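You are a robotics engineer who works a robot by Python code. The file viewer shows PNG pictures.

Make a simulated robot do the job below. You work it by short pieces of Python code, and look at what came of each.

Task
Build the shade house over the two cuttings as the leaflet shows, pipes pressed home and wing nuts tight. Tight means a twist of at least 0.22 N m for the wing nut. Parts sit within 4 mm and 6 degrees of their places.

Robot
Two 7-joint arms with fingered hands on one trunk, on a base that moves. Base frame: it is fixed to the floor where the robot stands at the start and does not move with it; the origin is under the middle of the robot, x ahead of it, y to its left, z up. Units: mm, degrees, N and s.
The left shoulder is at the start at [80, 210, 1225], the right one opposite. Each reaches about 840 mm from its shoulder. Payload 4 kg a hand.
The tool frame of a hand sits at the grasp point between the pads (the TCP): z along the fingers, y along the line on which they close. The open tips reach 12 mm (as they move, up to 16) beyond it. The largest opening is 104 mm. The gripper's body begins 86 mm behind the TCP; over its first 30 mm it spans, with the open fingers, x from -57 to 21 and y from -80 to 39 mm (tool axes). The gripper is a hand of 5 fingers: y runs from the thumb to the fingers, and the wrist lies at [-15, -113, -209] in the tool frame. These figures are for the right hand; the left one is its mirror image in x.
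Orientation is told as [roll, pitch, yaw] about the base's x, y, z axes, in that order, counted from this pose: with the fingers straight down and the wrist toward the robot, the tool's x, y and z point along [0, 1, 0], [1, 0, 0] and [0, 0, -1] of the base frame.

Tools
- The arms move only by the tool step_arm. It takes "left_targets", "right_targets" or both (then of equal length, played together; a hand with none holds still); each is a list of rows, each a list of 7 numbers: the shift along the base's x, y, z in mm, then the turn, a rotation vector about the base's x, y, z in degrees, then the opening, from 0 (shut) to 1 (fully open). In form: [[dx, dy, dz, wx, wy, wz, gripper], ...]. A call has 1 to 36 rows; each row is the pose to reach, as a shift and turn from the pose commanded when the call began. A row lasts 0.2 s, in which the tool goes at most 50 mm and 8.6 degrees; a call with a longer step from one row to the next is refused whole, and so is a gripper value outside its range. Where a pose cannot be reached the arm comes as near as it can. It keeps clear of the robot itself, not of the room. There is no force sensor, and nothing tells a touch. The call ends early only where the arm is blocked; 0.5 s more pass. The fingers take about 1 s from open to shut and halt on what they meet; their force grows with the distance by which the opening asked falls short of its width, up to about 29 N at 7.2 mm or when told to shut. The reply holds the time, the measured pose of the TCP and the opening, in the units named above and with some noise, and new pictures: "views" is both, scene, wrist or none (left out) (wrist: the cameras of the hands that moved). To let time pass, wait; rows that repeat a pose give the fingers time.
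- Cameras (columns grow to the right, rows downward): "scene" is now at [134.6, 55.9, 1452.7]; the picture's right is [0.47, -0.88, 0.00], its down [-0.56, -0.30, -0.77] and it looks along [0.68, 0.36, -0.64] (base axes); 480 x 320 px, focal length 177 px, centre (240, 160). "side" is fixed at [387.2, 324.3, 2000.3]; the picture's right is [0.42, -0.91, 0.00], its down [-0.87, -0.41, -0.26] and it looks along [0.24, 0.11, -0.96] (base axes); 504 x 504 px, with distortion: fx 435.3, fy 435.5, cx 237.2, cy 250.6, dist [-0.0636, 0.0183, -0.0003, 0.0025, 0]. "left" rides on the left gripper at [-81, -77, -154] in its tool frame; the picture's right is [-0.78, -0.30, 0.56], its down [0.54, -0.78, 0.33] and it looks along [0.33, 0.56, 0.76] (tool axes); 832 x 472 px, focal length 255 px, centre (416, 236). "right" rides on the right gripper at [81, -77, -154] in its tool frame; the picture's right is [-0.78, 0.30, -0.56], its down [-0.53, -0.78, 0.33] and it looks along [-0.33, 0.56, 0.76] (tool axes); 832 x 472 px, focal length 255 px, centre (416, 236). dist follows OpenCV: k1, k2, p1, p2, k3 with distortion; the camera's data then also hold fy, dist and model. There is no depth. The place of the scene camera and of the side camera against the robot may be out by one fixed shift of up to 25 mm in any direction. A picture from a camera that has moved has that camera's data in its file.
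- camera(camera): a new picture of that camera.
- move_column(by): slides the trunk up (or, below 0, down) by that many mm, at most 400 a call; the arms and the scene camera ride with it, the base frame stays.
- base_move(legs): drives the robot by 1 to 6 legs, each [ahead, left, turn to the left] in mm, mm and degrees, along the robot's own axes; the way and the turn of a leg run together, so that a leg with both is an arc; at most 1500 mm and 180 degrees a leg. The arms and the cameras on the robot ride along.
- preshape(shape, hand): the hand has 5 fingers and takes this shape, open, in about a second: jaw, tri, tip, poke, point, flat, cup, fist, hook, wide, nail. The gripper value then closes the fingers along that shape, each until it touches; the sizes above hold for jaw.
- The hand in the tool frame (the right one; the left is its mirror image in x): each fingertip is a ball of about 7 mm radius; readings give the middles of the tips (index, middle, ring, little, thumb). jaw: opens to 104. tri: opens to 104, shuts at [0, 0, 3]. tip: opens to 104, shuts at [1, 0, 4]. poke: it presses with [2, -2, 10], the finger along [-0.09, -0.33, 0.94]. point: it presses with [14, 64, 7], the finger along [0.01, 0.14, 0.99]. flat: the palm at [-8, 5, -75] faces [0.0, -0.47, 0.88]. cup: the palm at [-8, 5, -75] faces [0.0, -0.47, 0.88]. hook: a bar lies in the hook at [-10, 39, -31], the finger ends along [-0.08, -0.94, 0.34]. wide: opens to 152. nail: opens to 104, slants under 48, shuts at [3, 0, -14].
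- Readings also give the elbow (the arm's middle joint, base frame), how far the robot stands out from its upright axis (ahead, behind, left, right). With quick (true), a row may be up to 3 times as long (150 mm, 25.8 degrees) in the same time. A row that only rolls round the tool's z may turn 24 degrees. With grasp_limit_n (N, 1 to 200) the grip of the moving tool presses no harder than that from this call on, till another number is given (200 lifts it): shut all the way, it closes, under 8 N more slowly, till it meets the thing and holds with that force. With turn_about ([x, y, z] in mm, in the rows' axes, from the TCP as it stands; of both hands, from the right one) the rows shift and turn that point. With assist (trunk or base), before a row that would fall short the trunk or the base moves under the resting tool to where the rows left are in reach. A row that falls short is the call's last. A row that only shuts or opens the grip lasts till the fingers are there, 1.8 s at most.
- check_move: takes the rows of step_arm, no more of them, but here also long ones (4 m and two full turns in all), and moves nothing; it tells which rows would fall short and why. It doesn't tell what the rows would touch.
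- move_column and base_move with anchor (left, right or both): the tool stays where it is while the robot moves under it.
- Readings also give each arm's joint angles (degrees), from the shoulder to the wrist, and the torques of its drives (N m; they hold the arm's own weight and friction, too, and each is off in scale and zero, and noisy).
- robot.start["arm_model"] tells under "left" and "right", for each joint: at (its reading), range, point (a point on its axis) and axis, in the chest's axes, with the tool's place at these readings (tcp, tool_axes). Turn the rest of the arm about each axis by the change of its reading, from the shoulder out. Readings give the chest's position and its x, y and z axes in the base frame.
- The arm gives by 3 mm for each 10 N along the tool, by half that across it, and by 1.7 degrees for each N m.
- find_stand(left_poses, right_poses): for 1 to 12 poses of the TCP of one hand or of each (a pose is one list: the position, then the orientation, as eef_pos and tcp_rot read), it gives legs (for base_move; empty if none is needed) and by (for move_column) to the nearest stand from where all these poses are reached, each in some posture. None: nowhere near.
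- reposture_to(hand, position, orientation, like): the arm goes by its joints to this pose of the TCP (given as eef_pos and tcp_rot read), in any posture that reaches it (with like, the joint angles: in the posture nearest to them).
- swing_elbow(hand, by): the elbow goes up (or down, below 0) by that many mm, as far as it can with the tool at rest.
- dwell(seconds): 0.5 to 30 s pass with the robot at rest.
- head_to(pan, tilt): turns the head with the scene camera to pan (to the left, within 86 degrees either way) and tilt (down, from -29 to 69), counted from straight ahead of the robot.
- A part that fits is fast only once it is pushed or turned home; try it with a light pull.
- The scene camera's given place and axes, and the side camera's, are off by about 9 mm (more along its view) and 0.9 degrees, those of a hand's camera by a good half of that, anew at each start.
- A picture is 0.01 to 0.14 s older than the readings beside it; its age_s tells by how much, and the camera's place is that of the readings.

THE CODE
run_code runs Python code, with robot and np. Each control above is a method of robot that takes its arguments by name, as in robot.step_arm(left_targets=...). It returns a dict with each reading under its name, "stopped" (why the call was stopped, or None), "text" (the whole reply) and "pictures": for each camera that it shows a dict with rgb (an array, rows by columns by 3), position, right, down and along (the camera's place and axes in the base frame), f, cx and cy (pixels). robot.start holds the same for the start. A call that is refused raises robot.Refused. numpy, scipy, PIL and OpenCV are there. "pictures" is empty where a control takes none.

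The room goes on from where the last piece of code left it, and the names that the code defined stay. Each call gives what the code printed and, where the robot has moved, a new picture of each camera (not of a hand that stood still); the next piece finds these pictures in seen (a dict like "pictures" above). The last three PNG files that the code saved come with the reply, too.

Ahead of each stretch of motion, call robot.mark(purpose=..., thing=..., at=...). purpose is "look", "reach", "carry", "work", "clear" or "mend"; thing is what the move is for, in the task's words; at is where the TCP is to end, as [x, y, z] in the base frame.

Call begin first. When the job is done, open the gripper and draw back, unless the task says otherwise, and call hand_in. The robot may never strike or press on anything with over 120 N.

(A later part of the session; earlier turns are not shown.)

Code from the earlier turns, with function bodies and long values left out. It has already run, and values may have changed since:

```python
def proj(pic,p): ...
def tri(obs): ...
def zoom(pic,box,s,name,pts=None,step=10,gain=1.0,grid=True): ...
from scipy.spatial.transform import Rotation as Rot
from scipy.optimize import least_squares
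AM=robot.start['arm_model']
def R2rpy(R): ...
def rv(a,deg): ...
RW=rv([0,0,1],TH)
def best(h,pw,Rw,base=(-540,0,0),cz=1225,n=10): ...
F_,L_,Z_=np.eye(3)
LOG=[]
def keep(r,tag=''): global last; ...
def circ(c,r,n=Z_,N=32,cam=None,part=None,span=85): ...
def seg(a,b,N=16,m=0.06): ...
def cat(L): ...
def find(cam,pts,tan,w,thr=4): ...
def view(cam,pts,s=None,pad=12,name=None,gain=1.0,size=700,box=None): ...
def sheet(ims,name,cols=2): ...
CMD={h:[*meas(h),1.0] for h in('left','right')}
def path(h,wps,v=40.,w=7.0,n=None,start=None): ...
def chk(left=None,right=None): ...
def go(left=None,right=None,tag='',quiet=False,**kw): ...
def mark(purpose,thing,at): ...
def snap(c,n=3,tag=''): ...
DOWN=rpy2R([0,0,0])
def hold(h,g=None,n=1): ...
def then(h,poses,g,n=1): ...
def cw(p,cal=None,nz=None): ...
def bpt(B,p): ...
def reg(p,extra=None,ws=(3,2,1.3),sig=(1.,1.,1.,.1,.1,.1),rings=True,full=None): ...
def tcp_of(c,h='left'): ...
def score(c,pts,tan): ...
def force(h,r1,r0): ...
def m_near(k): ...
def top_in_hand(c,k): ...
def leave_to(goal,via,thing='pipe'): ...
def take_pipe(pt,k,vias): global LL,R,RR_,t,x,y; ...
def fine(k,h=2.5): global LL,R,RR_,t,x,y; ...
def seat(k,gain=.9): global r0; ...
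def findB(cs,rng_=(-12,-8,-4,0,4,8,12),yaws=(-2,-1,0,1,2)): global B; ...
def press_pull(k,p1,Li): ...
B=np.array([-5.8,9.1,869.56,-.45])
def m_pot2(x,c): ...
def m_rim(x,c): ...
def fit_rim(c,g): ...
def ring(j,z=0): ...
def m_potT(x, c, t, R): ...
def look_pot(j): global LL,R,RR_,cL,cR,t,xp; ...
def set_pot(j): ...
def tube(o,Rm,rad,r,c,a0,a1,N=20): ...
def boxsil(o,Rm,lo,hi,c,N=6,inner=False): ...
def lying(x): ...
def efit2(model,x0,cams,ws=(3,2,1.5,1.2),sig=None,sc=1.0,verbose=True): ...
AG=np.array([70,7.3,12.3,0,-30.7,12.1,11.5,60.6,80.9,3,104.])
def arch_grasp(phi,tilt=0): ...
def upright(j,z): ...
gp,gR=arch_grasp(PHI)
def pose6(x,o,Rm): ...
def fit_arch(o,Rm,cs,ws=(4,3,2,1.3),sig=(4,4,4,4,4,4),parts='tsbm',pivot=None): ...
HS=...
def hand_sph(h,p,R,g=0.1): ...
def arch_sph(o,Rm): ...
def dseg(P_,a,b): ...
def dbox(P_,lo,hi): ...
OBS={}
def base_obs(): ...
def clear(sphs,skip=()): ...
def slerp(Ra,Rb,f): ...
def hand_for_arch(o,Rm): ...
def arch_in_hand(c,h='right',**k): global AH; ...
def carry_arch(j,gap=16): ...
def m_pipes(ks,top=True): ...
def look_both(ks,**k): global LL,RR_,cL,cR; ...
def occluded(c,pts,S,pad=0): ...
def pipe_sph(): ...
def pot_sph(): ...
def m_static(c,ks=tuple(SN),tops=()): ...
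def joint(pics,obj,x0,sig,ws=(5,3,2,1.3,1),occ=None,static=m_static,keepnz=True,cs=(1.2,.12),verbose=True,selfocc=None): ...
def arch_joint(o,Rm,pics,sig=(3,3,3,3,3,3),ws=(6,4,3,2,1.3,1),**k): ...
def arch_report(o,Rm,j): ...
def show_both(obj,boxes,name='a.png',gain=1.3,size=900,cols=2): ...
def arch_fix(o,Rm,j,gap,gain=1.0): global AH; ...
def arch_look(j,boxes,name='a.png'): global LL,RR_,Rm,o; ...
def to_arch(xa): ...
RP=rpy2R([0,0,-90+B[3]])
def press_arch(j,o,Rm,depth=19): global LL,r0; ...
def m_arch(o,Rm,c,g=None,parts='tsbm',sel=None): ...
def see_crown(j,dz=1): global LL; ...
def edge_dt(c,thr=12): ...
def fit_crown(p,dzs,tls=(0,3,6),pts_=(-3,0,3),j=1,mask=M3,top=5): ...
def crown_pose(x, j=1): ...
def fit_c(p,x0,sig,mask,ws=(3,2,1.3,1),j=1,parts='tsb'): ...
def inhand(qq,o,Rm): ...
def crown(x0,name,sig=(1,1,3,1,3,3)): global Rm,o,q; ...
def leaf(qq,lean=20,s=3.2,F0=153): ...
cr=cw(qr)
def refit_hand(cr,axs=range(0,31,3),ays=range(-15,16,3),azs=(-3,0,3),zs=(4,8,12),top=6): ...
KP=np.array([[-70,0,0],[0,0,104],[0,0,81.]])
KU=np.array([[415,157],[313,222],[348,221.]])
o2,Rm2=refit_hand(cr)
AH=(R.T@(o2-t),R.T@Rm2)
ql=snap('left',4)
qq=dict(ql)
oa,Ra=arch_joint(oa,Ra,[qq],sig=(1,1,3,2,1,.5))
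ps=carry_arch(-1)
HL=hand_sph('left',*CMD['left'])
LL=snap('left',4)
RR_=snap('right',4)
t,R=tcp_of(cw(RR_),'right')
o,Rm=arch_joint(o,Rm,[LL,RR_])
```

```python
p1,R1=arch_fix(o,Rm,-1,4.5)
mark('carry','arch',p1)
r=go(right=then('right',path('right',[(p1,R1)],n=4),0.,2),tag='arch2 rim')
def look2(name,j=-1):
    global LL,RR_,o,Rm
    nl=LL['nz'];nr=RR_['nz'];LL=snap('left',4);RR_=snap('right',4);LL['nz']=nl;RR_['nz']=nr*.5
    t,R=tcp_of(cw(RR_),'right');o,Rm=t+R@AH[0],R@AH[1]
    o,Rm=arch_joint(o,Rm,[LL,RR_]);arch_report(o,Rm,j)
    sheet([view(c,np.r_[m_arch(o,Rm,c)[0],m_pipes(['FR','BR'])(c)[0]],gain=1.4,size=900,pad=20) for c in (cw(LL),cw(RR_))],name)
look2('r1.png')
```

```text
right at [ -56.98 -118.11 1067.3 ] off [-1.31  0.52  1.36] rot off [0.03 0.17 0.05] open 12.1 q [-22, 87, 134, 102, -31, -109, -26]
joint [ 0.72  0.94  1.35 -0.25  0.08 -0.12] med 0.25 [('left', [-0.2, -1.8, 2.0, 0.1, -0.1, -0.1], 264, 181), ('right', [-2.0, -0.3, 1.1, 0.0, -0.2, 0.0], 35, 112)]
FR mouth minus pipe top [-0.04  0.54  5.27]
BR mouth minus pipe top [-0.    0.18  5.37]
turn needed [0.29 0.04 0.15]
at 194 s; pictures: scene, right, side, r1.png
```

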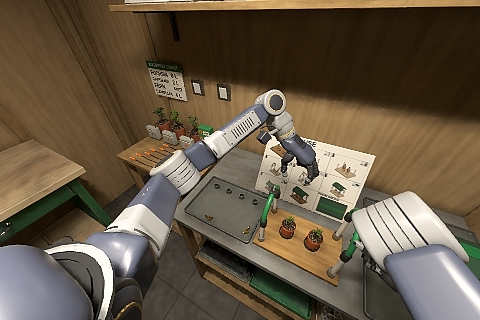

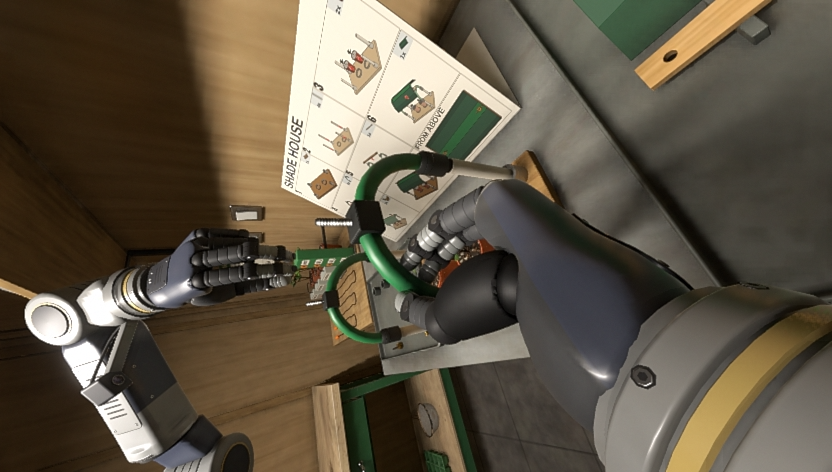

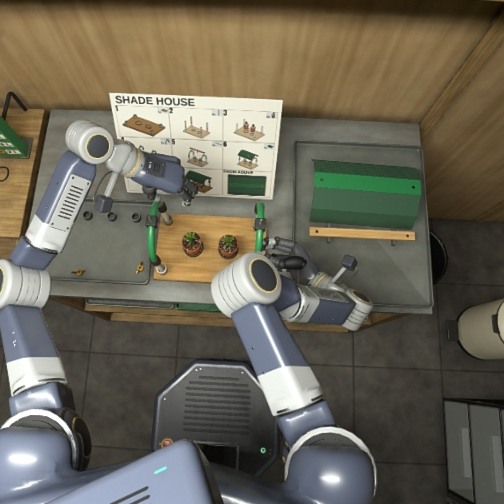

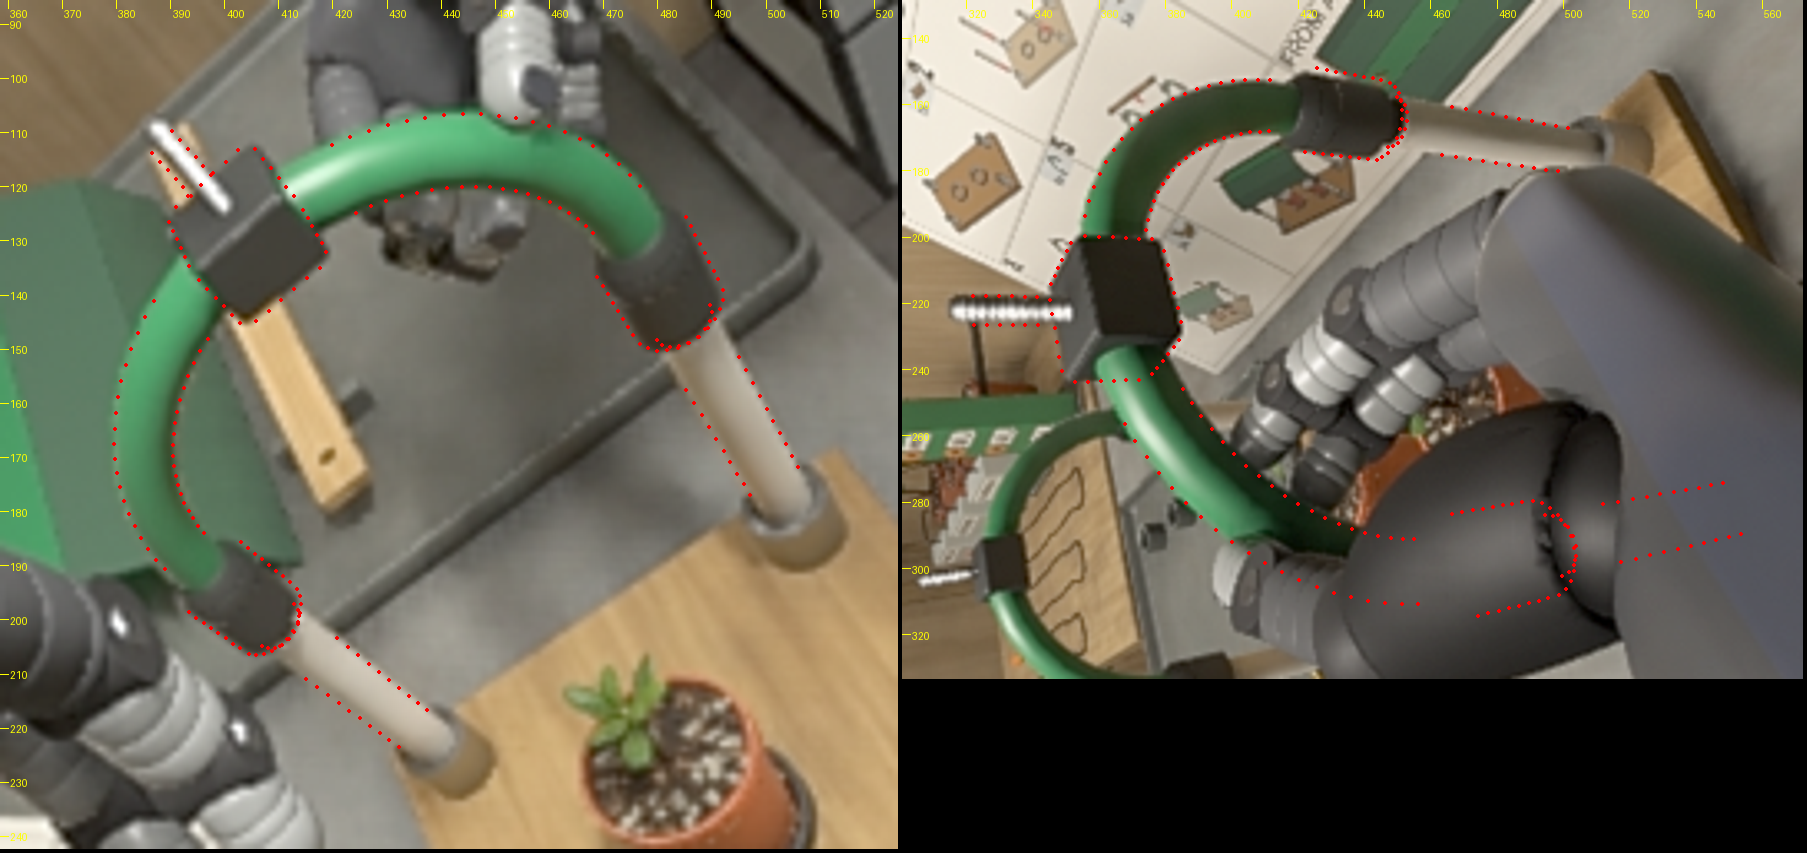

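```python
rb=dict(last);t,R=tcp_of(cw(RR_),'right');AH=(R.T@(o-t),R.T@Rm)
p1=CMD['right'][0]+[-.3,-.4,-28]
mark('carry','arch',p1)
r=go(right=then('right',path('right',[(p1,)],v=4.5),0.,1),tag='arch2 in');print(force('right',r,rb))
look2('r2.png')
```

```text
right at [ -56.84 -117.52 1039.8 ] off [-0.88  1.51  1.86] rot off [ 0.33 -0.16  0.12] open 11.4 q [-21, 84, 136, 98, -30, -108, -28]
[ 0.69  0.62 -6.51]
joint [-0.56  1.68  2.04 -0.97  0.23  0.46] med 0.25 [('left', [0.3, -1.1, 2.1, -0.0, -0.1, -0.0], 270, 177), ('right', [-2.4, 1.8, -1.2, -0.0, -0.1, -0.0], 38, 118)]
FR mouth minus pipe top [  0.14  -1.32 -19.53]
BR mouth minus pipe top [  0.18  -0.37 -19.29]
turn needed [ 1.1   0.09 -0.39]
at 196 s; pictures: scene, right, side, r2.png
```

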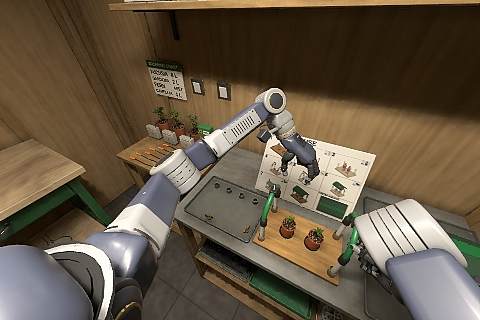

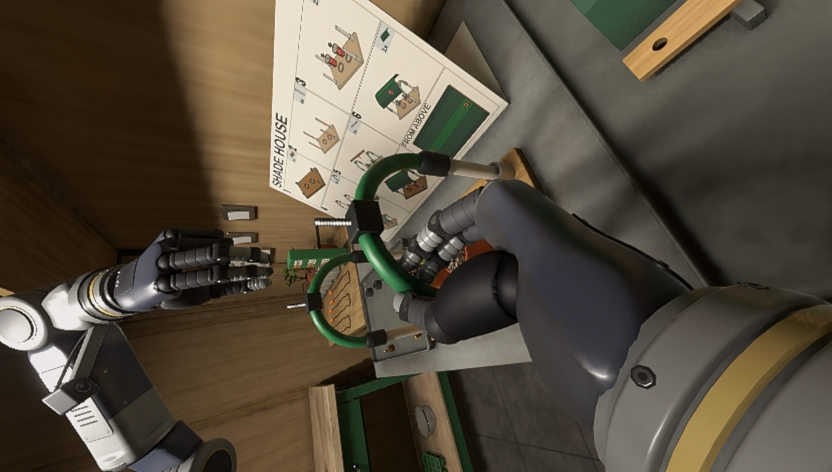

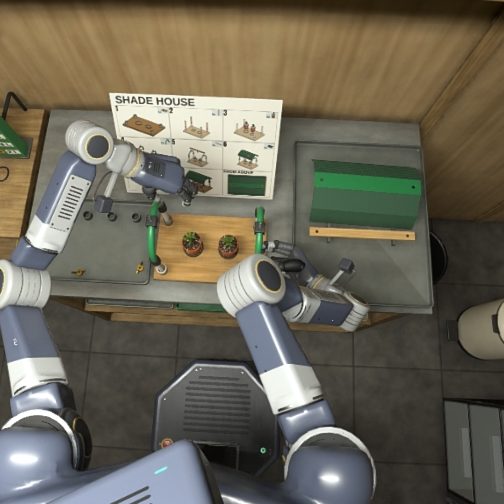

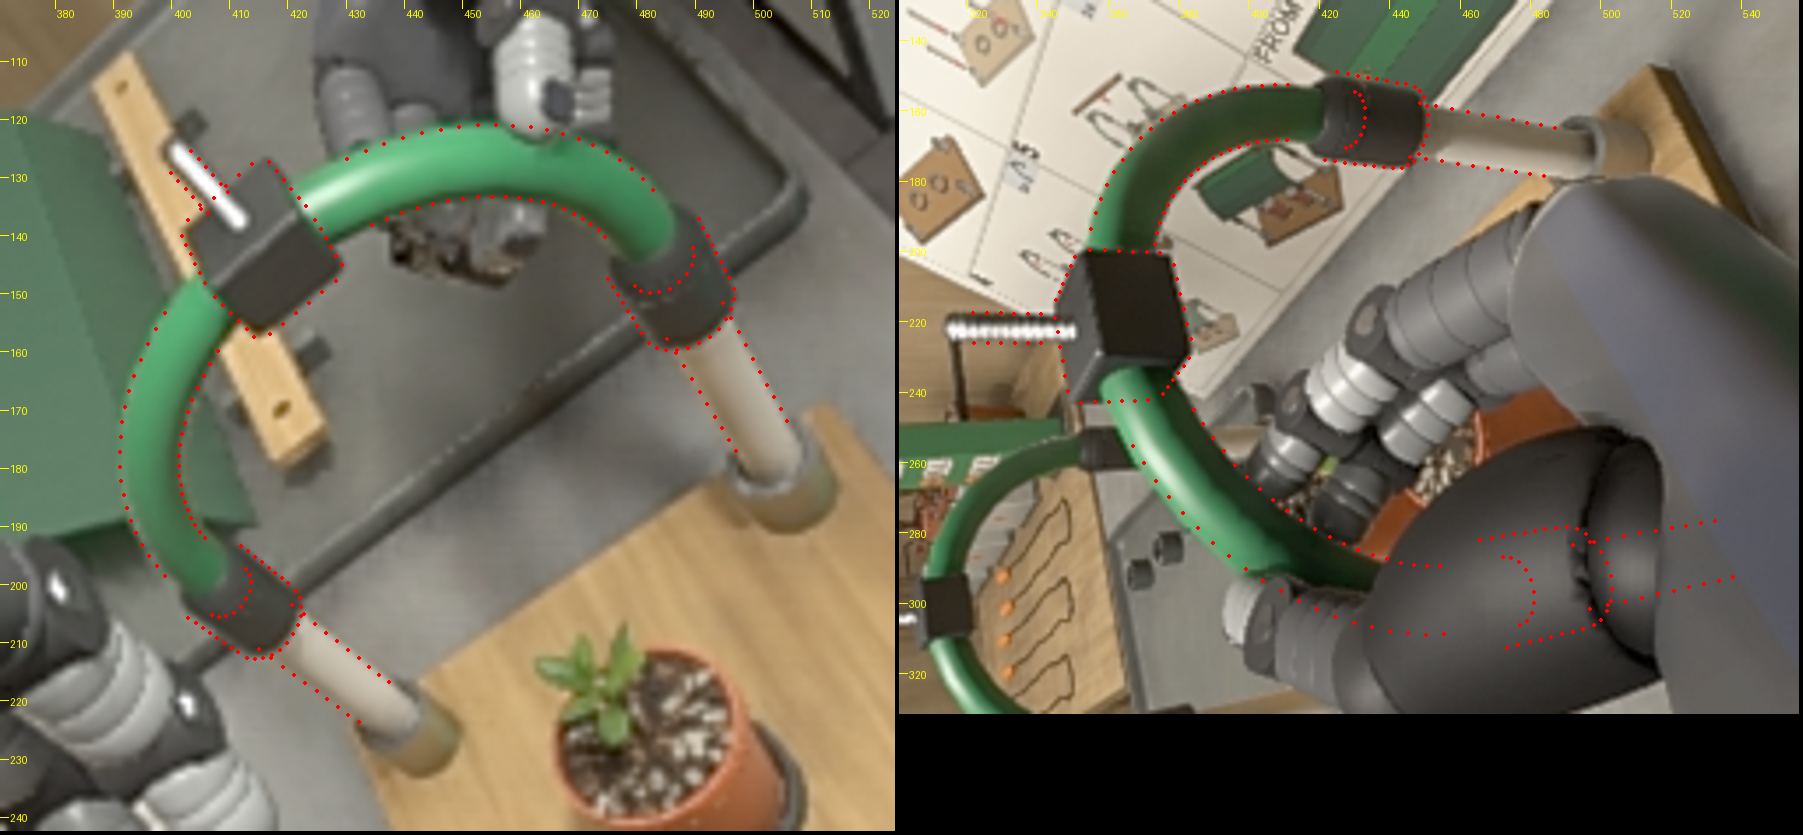

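```python
print(HS)
idx=[i for i,q_ in enumerate(LOG) if q_['cam']=='right' and q_['rd']['time']>125]
print([(i,LOG[i]['rd']['time'],cw(LOG[i])['position'].round().tolist()) for i in idx])
```

```text
[[   0.   15.    2.   11.]
 [   0.  -15.    2.   11.]
 [   0.   30.  -25.   14.]
 [  -5.   42.  -52.   20.]
 [ -38.   35.  -62.   21.]
 [ -30.   -7.  -62.   14.]
 [   0.  -28.  -28.   14.]
 [   0.  -40.  -60.   22.]
 [ -17.   -3.  -92.   40.]
 [ -15.  -45. -125.   38.]
 [ -15.  -80. -165.   40.]
 [ -15. -113. -209.   58.]
 [  81.  -77. -154.   28.]
 [  40.  -80. -165.   16.]]
[(138, 126.9, [64.0, -236.0, 1077.0]), (140, 126.9, [64.0, -236.0, 1077.0]), (141, 129.6, [67.0, -237.0, 1025.0]), (142, 129.6, [67.0, -237.0, 1025.0]), (143, 131.8, [67.0, -236.0, 1023.0]), (144, 131.8, [67.0, -236.0, 1023.0]), (145, 133.3, [67.0, -237.0, 1063.0]), (146, 133.3, [67.0, -237.0, 1063.0]), (147, 139.6, [-78.0, -22.0, 1187.0]), (149, 139.6, [-79.0, -20.0, 1189.0]), (150, 140.7, [-85.0, -23.0, 1176.0]), (152, 140.7, [-85.0, -23.0, 1178.0]), (153, 142.7, [-86.0, -21.0, 1163.0]), (155, 142.7, [-86.0, -21.0, 1165.0]), (156, 144.2, [-82.0, -18.0, 1153.0]), (158, 144.2, [-84.0, -19.0, 1154.0]), (160, 145.7, [-84.0, -18.0, 1153.0]), (161, 152.1, [68.0, -422.0, 1074.0]), (187, 168.6, [67.0, -421.0, 1074.0]), (206, 180.4, [68.0, -421.0, 1074.0]), (207, 184.2, [71.0, -420.0, 1022.0]), (209, 186.9, [70.0, -420.0, 1062.0]), (211, 186.9, [70.0, -420.0, 1062.0]), (213, 191.9, [-89.0, -273.0, 1187.0]), (215, 191.9, [-89.0, -272.0, 1188.0]), (216, 194.0, [-99.0, -275.0, 1164.0]), (218, 194.0, [-98.0, -273.0, 1165.0]), (219, 195.8, [-98.0, -277.0, 1137.0]), (221, 195.8, [-100.0, -276.0, 1140.0])]
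at 196 s; pictures: none, as the robot has not moved
```

```python
def g8(i,box,s,gain=1.5): return zoom(LOG[i],box,s,None,gain=gain,step=20)
sheet([g8(140,(0,0,420,472),2.2),g8(206,(0,0,420,472),2.2)],'s1.png')
sheet([g8(210 if LOG[210]['cam']=='left' else 212,(320,90,450,220),7,1.3),g8(221,(540,0,800,130),3.5,1.3)],'s2.png')
print([(i,LOG[i]['cam']) for i in range(208,222)])
for i in (12,34,49,57,60,66): print(i,cw(LOG[i])['position'],proj(cw(LOG[i]),np.array([[186.9,-283.3,930],[177.7,-531.4,930],[54,-278,881]])).round().tolist())
for i in (5,8,13): print(i,cw(LOG[i])['position'],proj(cw(LOG[i]),np.array([[186.9,-283.3,930],[177.7,-531.4,930],[54,-278,881]])).round().tolist())
sheet([g8(8,(380,60,700,330),3,1.5),g8(12,(380,0,700,270),3,1.4)],'s3.png')
```

```text
[(208, 'left'), (209, 'right'), (210, 'left'), (211, 'right'), (212, 'left'), (213, 'right'), (214, 'left'), (215, 'right'), (216, 'right'), (217, 'left'), (218, 'right'), (219, 'right'), (220, 'left'), (221, 'right')]
12 [ -17.72 -207.91 1150.9 ] [[535.0, 109.0], [894.0, -147.0], [625.0, 230.0]]
34 [  -7.68 -208.09 1128.14] [[530.0, 92.0], [937.0, -210.0], [628.0, 224.0]]
49 [ -10.39 -189.25 1165.05] [[558.0, 109.0], [926.0, -145.0], [651.0, 230.0]]
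57 [-145.76 -206.39 1143.67] [[475.0, 44.0], [718.0, -172.0], [539.0, 133.0]]
60 [-148.15 -206.24 1119.08] [[467.0, 24.0], [727.0, -219.0], [534.0, 117.0]]
66 [-149.07 -207.22 1124.62] [[466.0, 28.0], [720.0, -210.0], [533.0, 119.0]]
5 [-216.02 -369.02 1170.79] [[438.0, 240.0], [519.0, 368.0], [371.0, 267.0]]
8 [-215.5  -368.99 1170.66] [[438.0, 240.0], [519.0, 368.0], [371.0, 267.0]]
13 [-215.47 -369.75 1171.33] [[438.0, 239.0], [519.0, 368.0], [371.0, 267.0]]
at 196 s; pictures: s1.png, s2.png, s3.png
```

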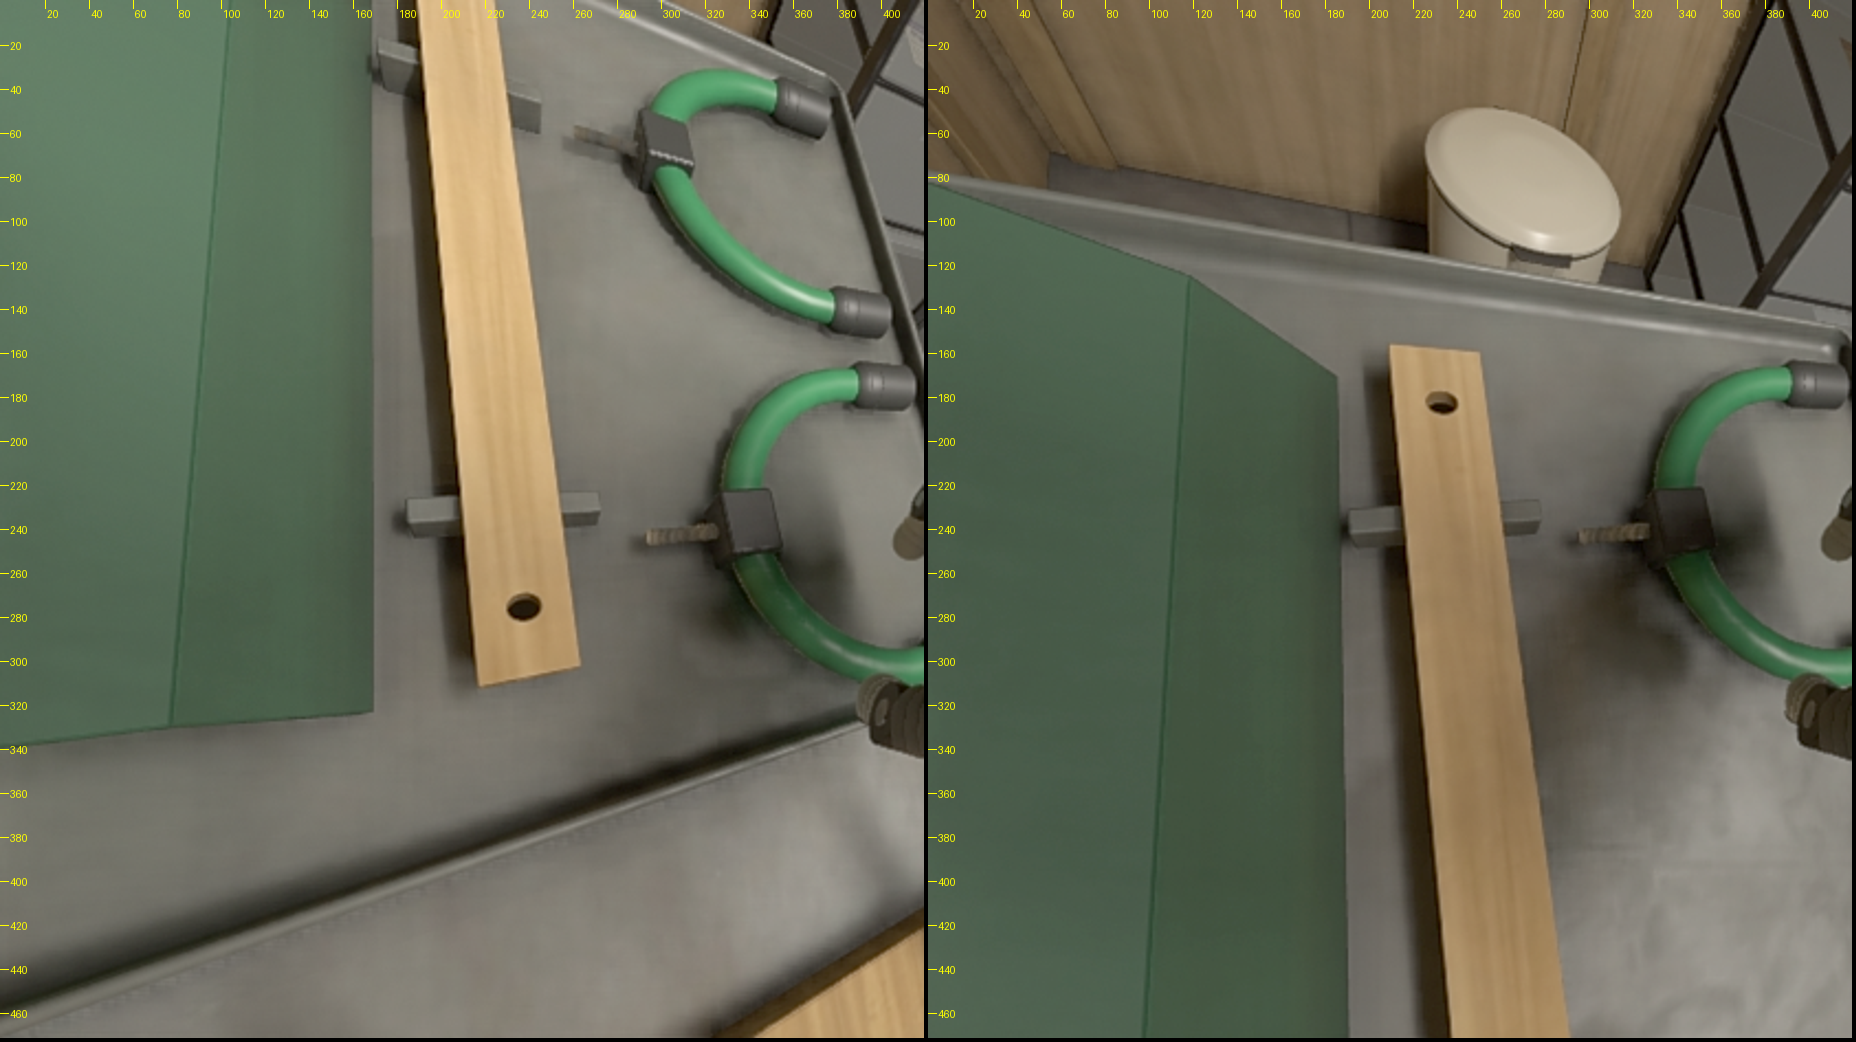

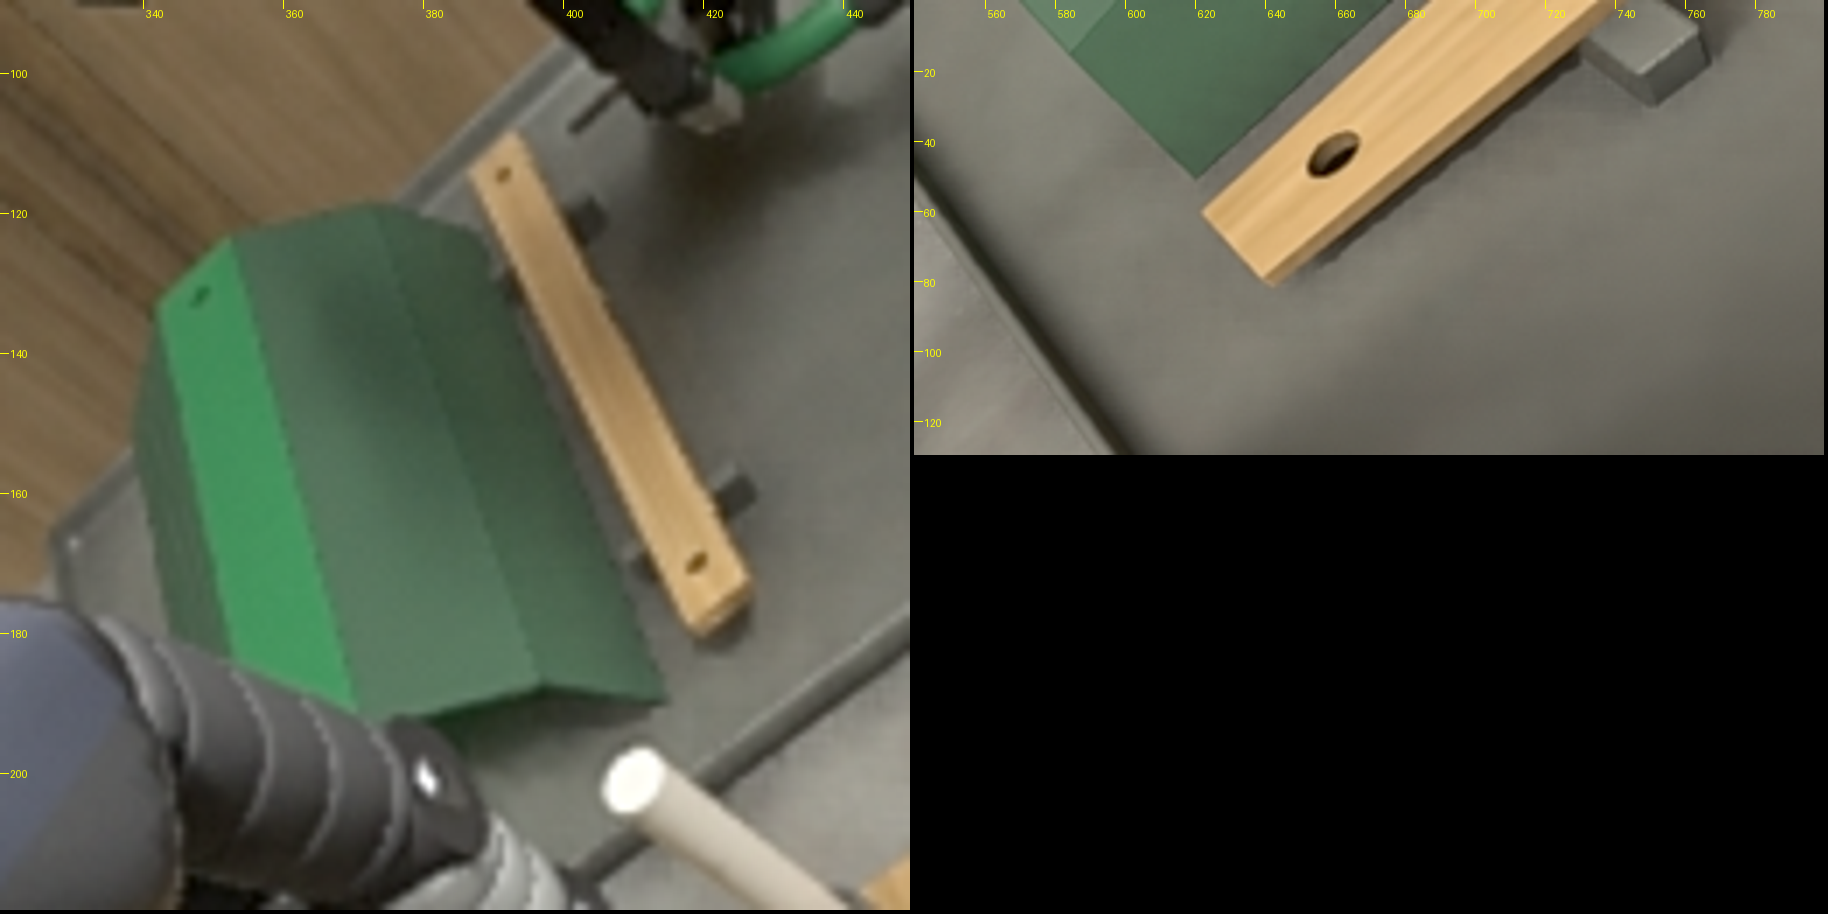

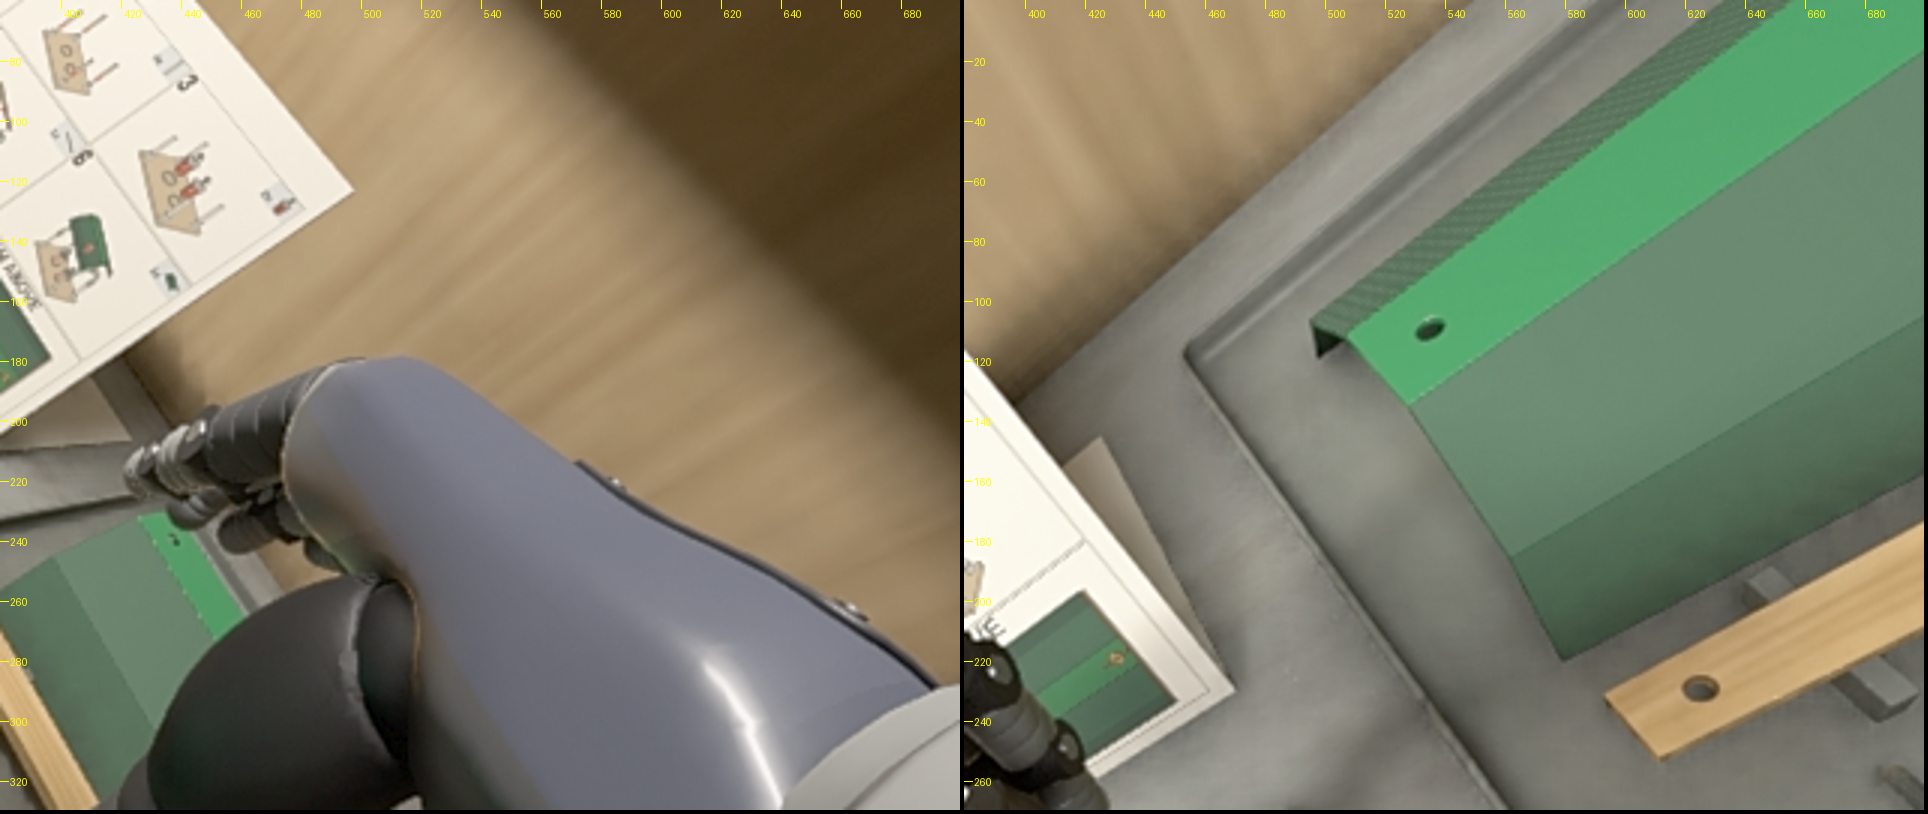

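```python
C={i:cw(LOG[i]) for i in (8,12,34,49,57,140,142,206,207,211,212,220,221,215)}
def T(*o): p,e=tri([(C[i],u,v) for i,u,v in o]);print(p,e);return p
print('roof eave L');T((12,579.5,219.5),(140,169.5,323),(212,414.5,190),(221,620.5,50))
print('fold L');T((12,561.5,185),(140,76.5,329),(212,397,187),(221,584,14.5))
print('strip near L');T((12,527.5,134),(8,425.5,232),(212,370,191.5))
print('strip far L');T((12,508.5,110.5),(8,434.5,231))
print('eave R');T((206,185.5,170),(212,388,123.5))
print('fold R');T((206,118.5,124.5),(212,372.5,118.5))
print('ridge');T((12,593,231),(140,217.5,311),(221,622,60),(212,418.5,179.5));T((12,611,252),(140,263.5,301.5),(221,638.5,78.5),(212,427,173))
T((206,209.5,156),(212,386.5,114));T((206,250,159),(212,393.5,108))
```

```text
roof eave L
[  91.86 -260.86  856.9 ] [0.8, 0.8, 1.7, 0.6]
fold L
[ 115.04 -261.37  899.06] [0.5, 0.2, 0.4, 0.2]
strip near L
[ 163.87 -263.39  933.45] [1.3, 2.3, 3.2]
strip far L
[ 207.46 -263.85  925.8 ] [3.9, 3.9]
eave R
[  84.21 -550.4   857.87] [0.1, 0.1]
fold R
[ 106.37 -548.12  903.7 ] [0.1, 0.1]
ridge
[  67.54 -259.13  878.68] [0.5, 0.1, 0.5, 0.2]
[  43.56 -259.04  878.74] [0.4, 0.3, 0.9, 0.7]
[  68.76 -546.17  885.35] [0.9, 0.9]
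[  44.21 -550.04  881.31] [2.0, 2.0]
at 196 s; pictures: none, as the robot has not moved
```

```python
def m_roof(o,Rm,c,g=None,holes=True,N=20):
    # o: middle of the top strip; Rm columns: across, along, up
    w0,w1,d1,w2,d2,hl,ho,hr=RFG if g is None else g;q=Rm.T@(c['position']-o)
    pr=np.array([[-w2,-d2],[-w1,-d1],[-w0,0],[w0,0],[w1,-d1],[w2,-d2]]);E=[]
    vis=[np.array([-(b-a)[1],(b-a)[0]])@(q[[0,2]]-a)>0 for a,b in zip(pr[:-1],pr[1:])]
    vis=c.setdefault('roofvis',vis)
    X=lambda p,s:o+Rm@[p[0],s*hl,p[1]]
    for i in range(6):
        if (i>0 and vis[i-1]) or (i<5 and vis[i]): E.append(seg(X(pr[i],-1),X(pr[i],1),N,.02))
    for i in range(5):
        if vis[i]: E+=[seg(X(pr[i],s),X(pr[i+1],s),7,.1) for s in(1,-1)]
    if holes and vis[2]: E+=[circ(o+Rm@[0,s*ho,0],hr,Rm[:,2],N=14) for s in(1,-1)]
    return cat(E)
def m_ridge(o,Rm,c,g=None,N=20,holes=True):
    hw,hl,th,ho,hr=RDG if g is None else g
    bx=boxsil(o,Rm,[-hw,-hl,-th],[hw,hl,0],c,N=6);bl=boxsil(o,Rm,[-hw,-hl,-th],[hw,hl,0],c,N=N)
    sel=c.setdefault('ridgesel',[v for v,_ in bx]);E=[(bl if 4<=i<8 else bx)[i][1] for i in range(12) if sel[i]]
    if holes and (c['position']-o)@Rm[:,2]>0: E+=[circ(o+Rm@[0,s*ho,0],hr,Rm[:,2],N=14) for s in(1,-1)]
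    return cat(E)
def flat(x): return np.array(x[:3]),rv(Z_,x[3])
def multi(pics,obj,x0,sig,ws=(5,3,2,1.3,1),cs=(1.2,.12)):
    n=len(x0);x=np.r_[x0,np.zeros(6*len(pics))];pri=x.copy();sg=np.r_[sig,np.tile([cs[0]]*3+[cs[1]]*3,len(pics))];ex=[{} for _ in pics]
    def cam(i,x):
        c=cw(pics[i],nz=x[n+6*i:n+6*i+6]);c.update(ex[i]);return c
    for w in ws:
        D=[]
        for i,p in enumerate(pics):
            ex[i]={};c=cam(i,x);pts,tan=obj(x[:n],c);ex[i]={k:c[k] for k in('roofvis','ridgesel') if k in c};e,nn,ok=find(c,pts,tan,w,3);D.append((e[ok],nn[ok],ok))
        def f(x):
            r=[]
            for i,(e,nn,ok) in enumerate(D):
                c=cam(i,x);r.append(((proj(c,obj(x[:n],c)[0][ok])-e)*nn).sum(1)/.5)
            r=np.concatenate(r);k=max(1,w*.7);return np.r_[np.sign(r)*k*np.sqrt(np.log1p((r/k)**2)),(x-pri)/sg]
        s=least_squares(f,x,max_nfev=8);x=s.x
    print(x[:n],'med %.2f'%(np.median(np.abs(s.fun))*.5),x[n:].reshape(-1,6)[:,:3].round(1).tolist())
    return x[:n],[cam(i,x) for i in range(len(pics))]
ids=[12,49,57,140,206,212,221]
def both(x,c): return cat([m_roof(*flat(x[:4]),c,x[4:12]),m_ridge(*flat(x[12:16]),c,x[16:21])])
x0=[181.5,-407,930,-1.9, 20,71,31,94,73,144,124.5,4.5, 55.5,-403,879,0, 12,144,10,124.5,4.2]
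xx,cams=multi([LOG[i] for i in ids],both,np.array(x0),np.array([4,4,3,1,3,4,4,4,3,3,1,1,3,3,3,1,2,3,2,1,1.]),ws=(6,4,3,2,1.3,1))
XR=xx[:4];RFG=xx[4:12];XD=xx[12:16];RDG=xx[16:21]
sheet([view(c,both(xx,c)[0],gain=1.4,size=620,pad=8) for c in cams[:6]],'s1.png',cols=3)
```

```text
[ 184.52 -408.57  929.04   -1.75   21.9    73.74   29.91   97.48   73.53  146.08  125.78    4.27   56.12 -404.24  880.31    0.12   11.99  145.13    7.35
  125.65    4.15] med 0.14 [[0.4, -0.7, 0.4], [-0.4, 0.2, 0.4], [0.7, 1.4, 0.8], [0.4, -0.0, -0.3], [1.7, -0.5, 0.4], [-1.5, -1.2, 0.3], [-0.5, -0.1, 1.5]]
at 196 s; pictures: s1.png
```

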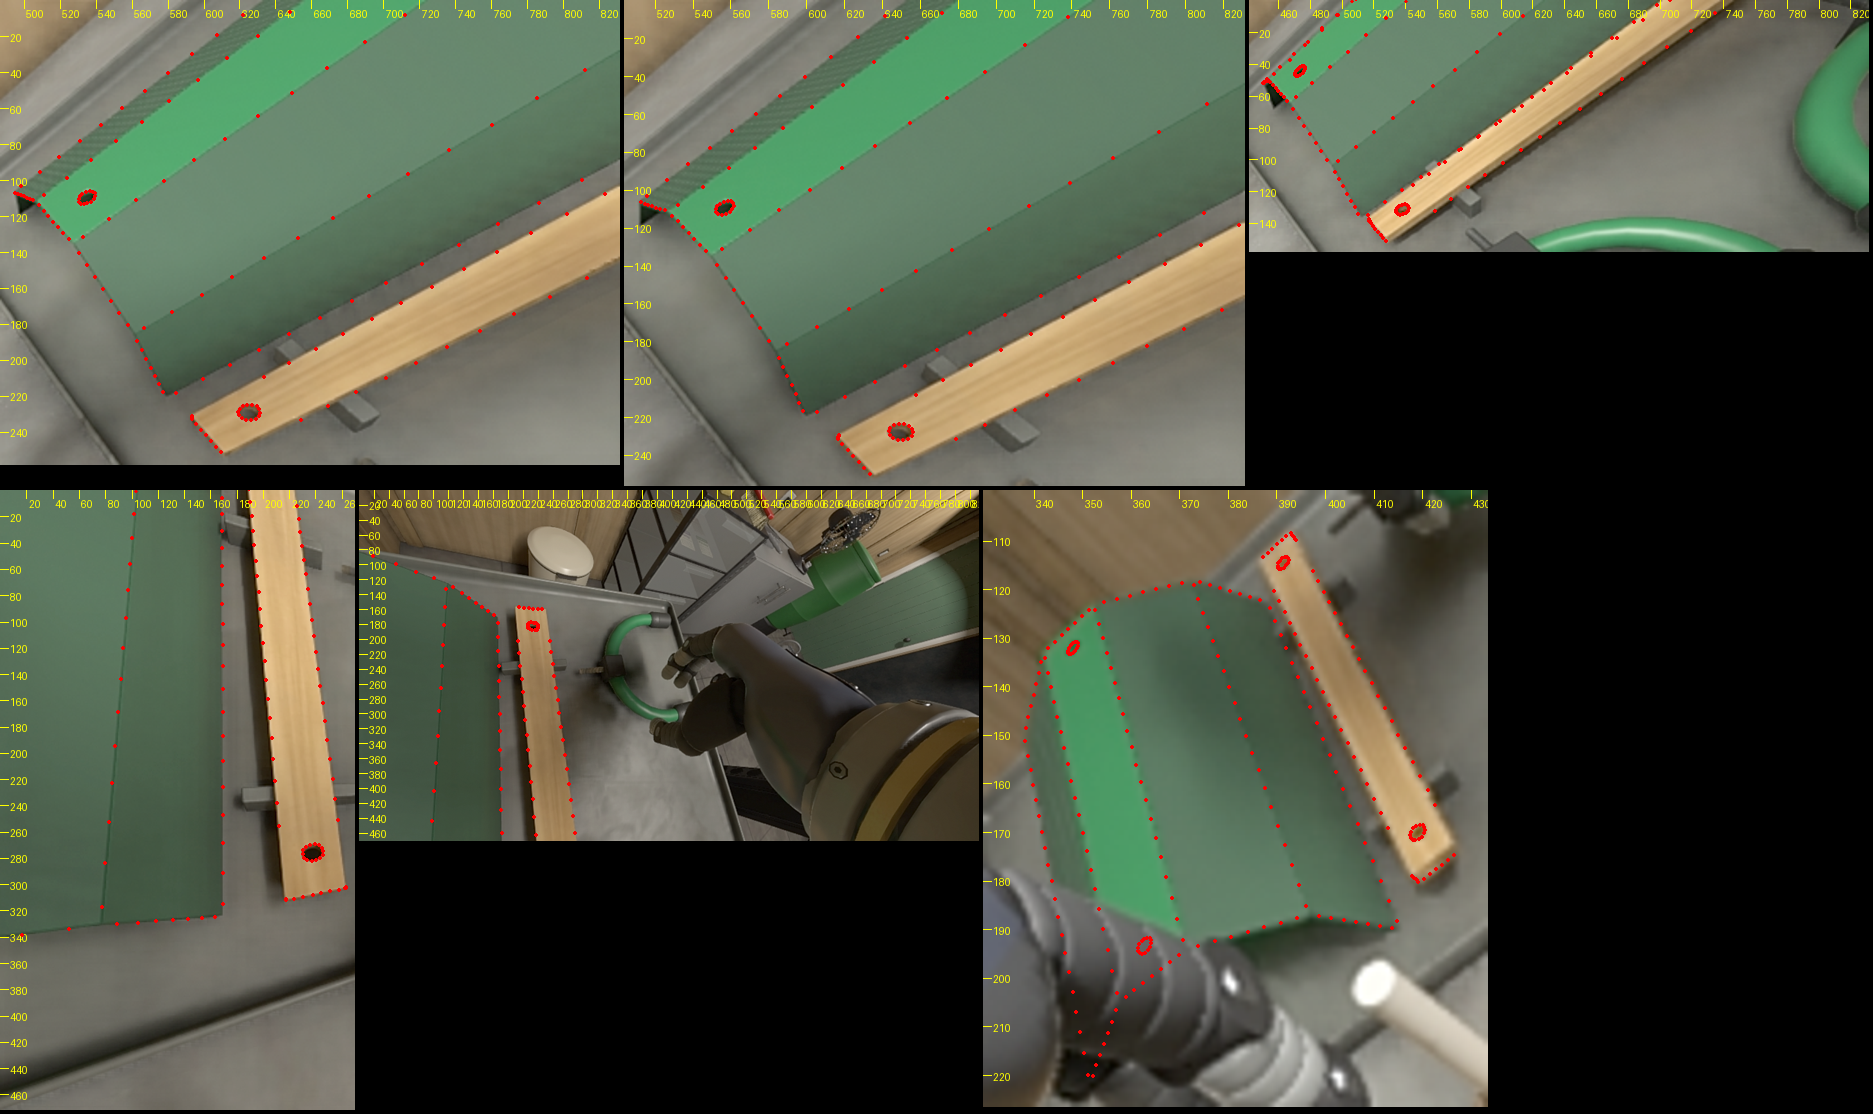

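```python
print(AM['right']['range'],AM['left']['range'])
print(last['text'])
bs=(-537,-6,0.1)
for nm,h,p,R_ in [('ridge pick','right',[56,-404,877],DOWN),('ridge put','right',[-6,9.5,1085],DOWN),('ridge over','right',[-6,9.5,1135],DOWN),('roof pick','right',[184,-408,884],DOWN),('roof over','right',[-6,9.5,1150],DOWN),('crown2','left',[-10,-111,1035],RP),('crown2 hi','left',[-10,-111,1130],RP),('nut pick','left',[-90,364,868],DOWN),('nut L','left',[-6,134,1130],DOWN)]:
    print(nm,[(cz,(lambda b:b and (b[0],b[1].astype(int).tolist()))(best(h,p,R_,bs,cz,n=6))) for cz in (1300,1380,1460)])
```

```text
[[-107.0, 107.0], [-66.0, 124.0], [-147.0, 147.0], [2.0, 147.0], [-164.0, 164.0], [-115.0, 115.0], [-172.0, 172.0]] [[-107.0, 107.0], [-66.0, 124.0], [-147.0, 147.0], [2.0, 147.0], [-164.0, 164.0], [-115.0, 115.0], [-172.0, 172.0]]
time: 195.8
left_eef_pos: [645.6, 607.0, 1132.9]
left_tcp_rot: [-0.1, 0.0, -68.2]
left_opening: 46.7
left_shape: tri
left_fingertips: [[-8.5, 31.8, 4.1], [9.0, 31.4, 2.8], [25.0, -6.3, -55.9], [37.2, -8.0, -62.3], [-0.6, -31.3, 2.9]]
left_joint angles: [23.1, 79.6, -57.6, 57.4, 95.2, -91.9, -57.8]
left_joint torques: [0.92, 14.22, 3.75, 2.38, 1.06, 0.27, 0.17]
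left_elbow: [337.6, 752.9, 1233.0]
right_eef_pos: [641.5, 388.2, 1039.8]
right_tcp_rot: [95.6, 34.3, 17.8]
right_opening: 11.4
right_shape: tri
right_fingertips: [[7.8, 12.3, 4.6], [-9.3, 10.5, 2.9], [-24.9, -4.6, -65.4], [-36.8, -6.3, -69.7], [0.9, -16.0, 3.1]]
right_joint angles: [-20.7, 84.3, 136.4, 97.9, -30.5, -108.3, -28.3]
right_joint torques: [-0.04, 10.47, -2.71, 0.56, 0.1, 0.05, -0.29]
right_elbow: [514.9, 357.6, 1283.8]
right joints allow a turn about the tool's z of: [110.0, -30.0]
trunk travel left (down, up): [-675.0, 165.0]
robot x, y, heading: [155.5, 309.1, 22.4]
stands out: [637.0, 270.0, 416.0, 369.0]
chest position: [154.5, 308.9, 1297.5]
chest axes: [[0.9236, 0.3834, -0.0027], [-0.3834, 0.9236, -0.0005], [0.0023, 0.0015, 1.0]]
head pan, tilt: [27.8, 39.4]
ridge pick [(1300, (57, [43, 37, -30, 61, 29, -58, -20])), (1380, (44, [27, 34, -1, 46, 22, -48, -36])), (1460, (18, [31, 41, -20, 20, 45, -28, -46]))]
ridge put [(1300, (28, [-62, 55, 46, 89, -46, -87, 2])), (1380, (30, [-49, 37, 24, 86, -29, -85, 18])), (1460, (45, [-58, 32, 39, 80, -32, -70, 19]))]
ridge over [(1300, (14, [-48, 55, 23, 88, -36, -101, 9])), (1380, (35, [-67, 54, 55, 88, -48, -80, 1])), (1460, (38, [-69, 45, 60, 84, -43, -70, 5]))]
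roof pick [(1300, None), (1380, None), (1460, None)]
roof over [(1300, (18, [-76, 106, 95, 88, -98, -50, -13])), (1380, (31, [-76, 86, 90, 89, -77, -54, -15])), (1460, (40, [-65, 43, 51, 86, -40, -75, 8]))]
crown2 [(1300, (36, [-3, 63, -48, 56, 71, -79, -47])), (1380, (28, [-28, 50, 10, 51, 27, -87, -68])), (1460, (38, [-25, 47, 4, 40, 33, -74, -74]))]
crown2 hi [(1300, (34, [5, 90, -82, 57, 110, -68, -42])), (1380, (45, [3, 74, -70, 57, 91, -70, -44])), (1460, (40, [-5, 56, -43, 52, 64, -75, -54]))]
nut pick [(1300, (44, [32, 8, 2, 93, 21, -71, -37])), (1380, (58, [13, 6, 24, 80, 23, -57, -45])), (1460, (60, [-18, 18, 76, 62, 19, -49, -71]))]
nut L [(1300, (38, [-58, 84, 77, 102, -62, -77, -42])), (1380, (28, [39, 58, -71, 102, 32, -87, 47])), (1460, (39, [-54, 36, 63, 98, -23, -76, -17]))]
at 196 s; pictures: none, as the robot has not moved
```

```python
def d_roof(P_,o,Rm):
    w0,w1,d1,w2,d2,hl=RFG[:6];Q=(P_-o)@Rm;x=np.abs(Q[:,0]);z=Q[:,2];pr=np.array([[0,0],[w0,0],[w1,-d1],[w2,-d2]]);D=[]
    for a,b in zip(pr[:-1],pr[1:]):
        t=np.clip(((np.c_[x,z]-a)@(b-a))/((b-a)@(b-a)),0,1);D.append(np.linalg.norm(np.c_[x,z]-a-t[:,None]*(b-a),axis=1))
    return np.hypot(np.min(D,0),np.maximum(0,np.abs(Q[:,1])-hl))
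OBS['roof']=lambda P_:d_roof(P_,*flat(XR))
OA={1:upright(1,B[2]+120-AG[4]-20.5),-1:upright(-1,B[2]+120-AG[4]-20.5)}
def d_arch(j): return lambda P_:(lambda S:(np.linalg.norm(P_[:,None]-S[None,:,:3],axis=2)-S[None,:,3]).min(1))(arch_sph(*OA[j]))
OBS['archL']=d_arch(1);OBS['archR']=d_arch(-1)
p0,R0_,_=CMD['right'];Rrd=rv(Z_,XD[3])@DOWN;Prd=np.array([XD[0],XD[1],XD[2]])
PR=path('right',[(p0+[0,-40,3],None,.35),(p0+[5,-100,15],slerp(R0_,Rrd,.1)),([0,-320,1030],slerp(R0_,Rrd,.65)),(Prd+[0,0,85],Rrd,.42),(Prd+[0,0,45],Rrd,.42)],v=40,w=7.5,start=(p0,R0_,.35))
RPb=rv(Z_,B[3])@RP;stud2=o+Rm@[0,0,104];print(stud2)
pl=np.array([stud2[0]-3,stud2[1]+4+3,1128])
PL=hold('left',n=3)+path('left',[(pl,RPb)],n=len(PR)-6)
clear([hand_sph('right',*x) for x in PR[3:]]);clear([hand_sph('left',*x) for x in PL])
print(len(PR));chk(left=hold('left')+PL,right=hold('right',.35)+PR)
```

```text
[  -6.85 -113.7  1104.82]
{'roof': (24, 16, 0), 'ridge': (34, 16, 1), 'bench': (55, 16, 0)}
{'archR': (11, 14, 0), 'archL': (36, 0, 1)}
20
every row is in reach
left fingertips at the last pose, as now bent (base frame): [[685.0, 384.0, 1124.0], [701.0, 390.0, 1125.0], [702.0, 432.0, 1184.0], [713.0, 437.0, 1190.0], [670.0, 445.0, 1125.0]]
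right fingertips at the last pose, as now bent (base frame): [[862.0, 177.0, 922.0], [867.0, 161.0, 922.0], [860.0, 141.0, 992.0], [863.0, 129.0, 996.0], [839.0, 160.0, 923.0]]
at 196 s; pictures: scene, side
```

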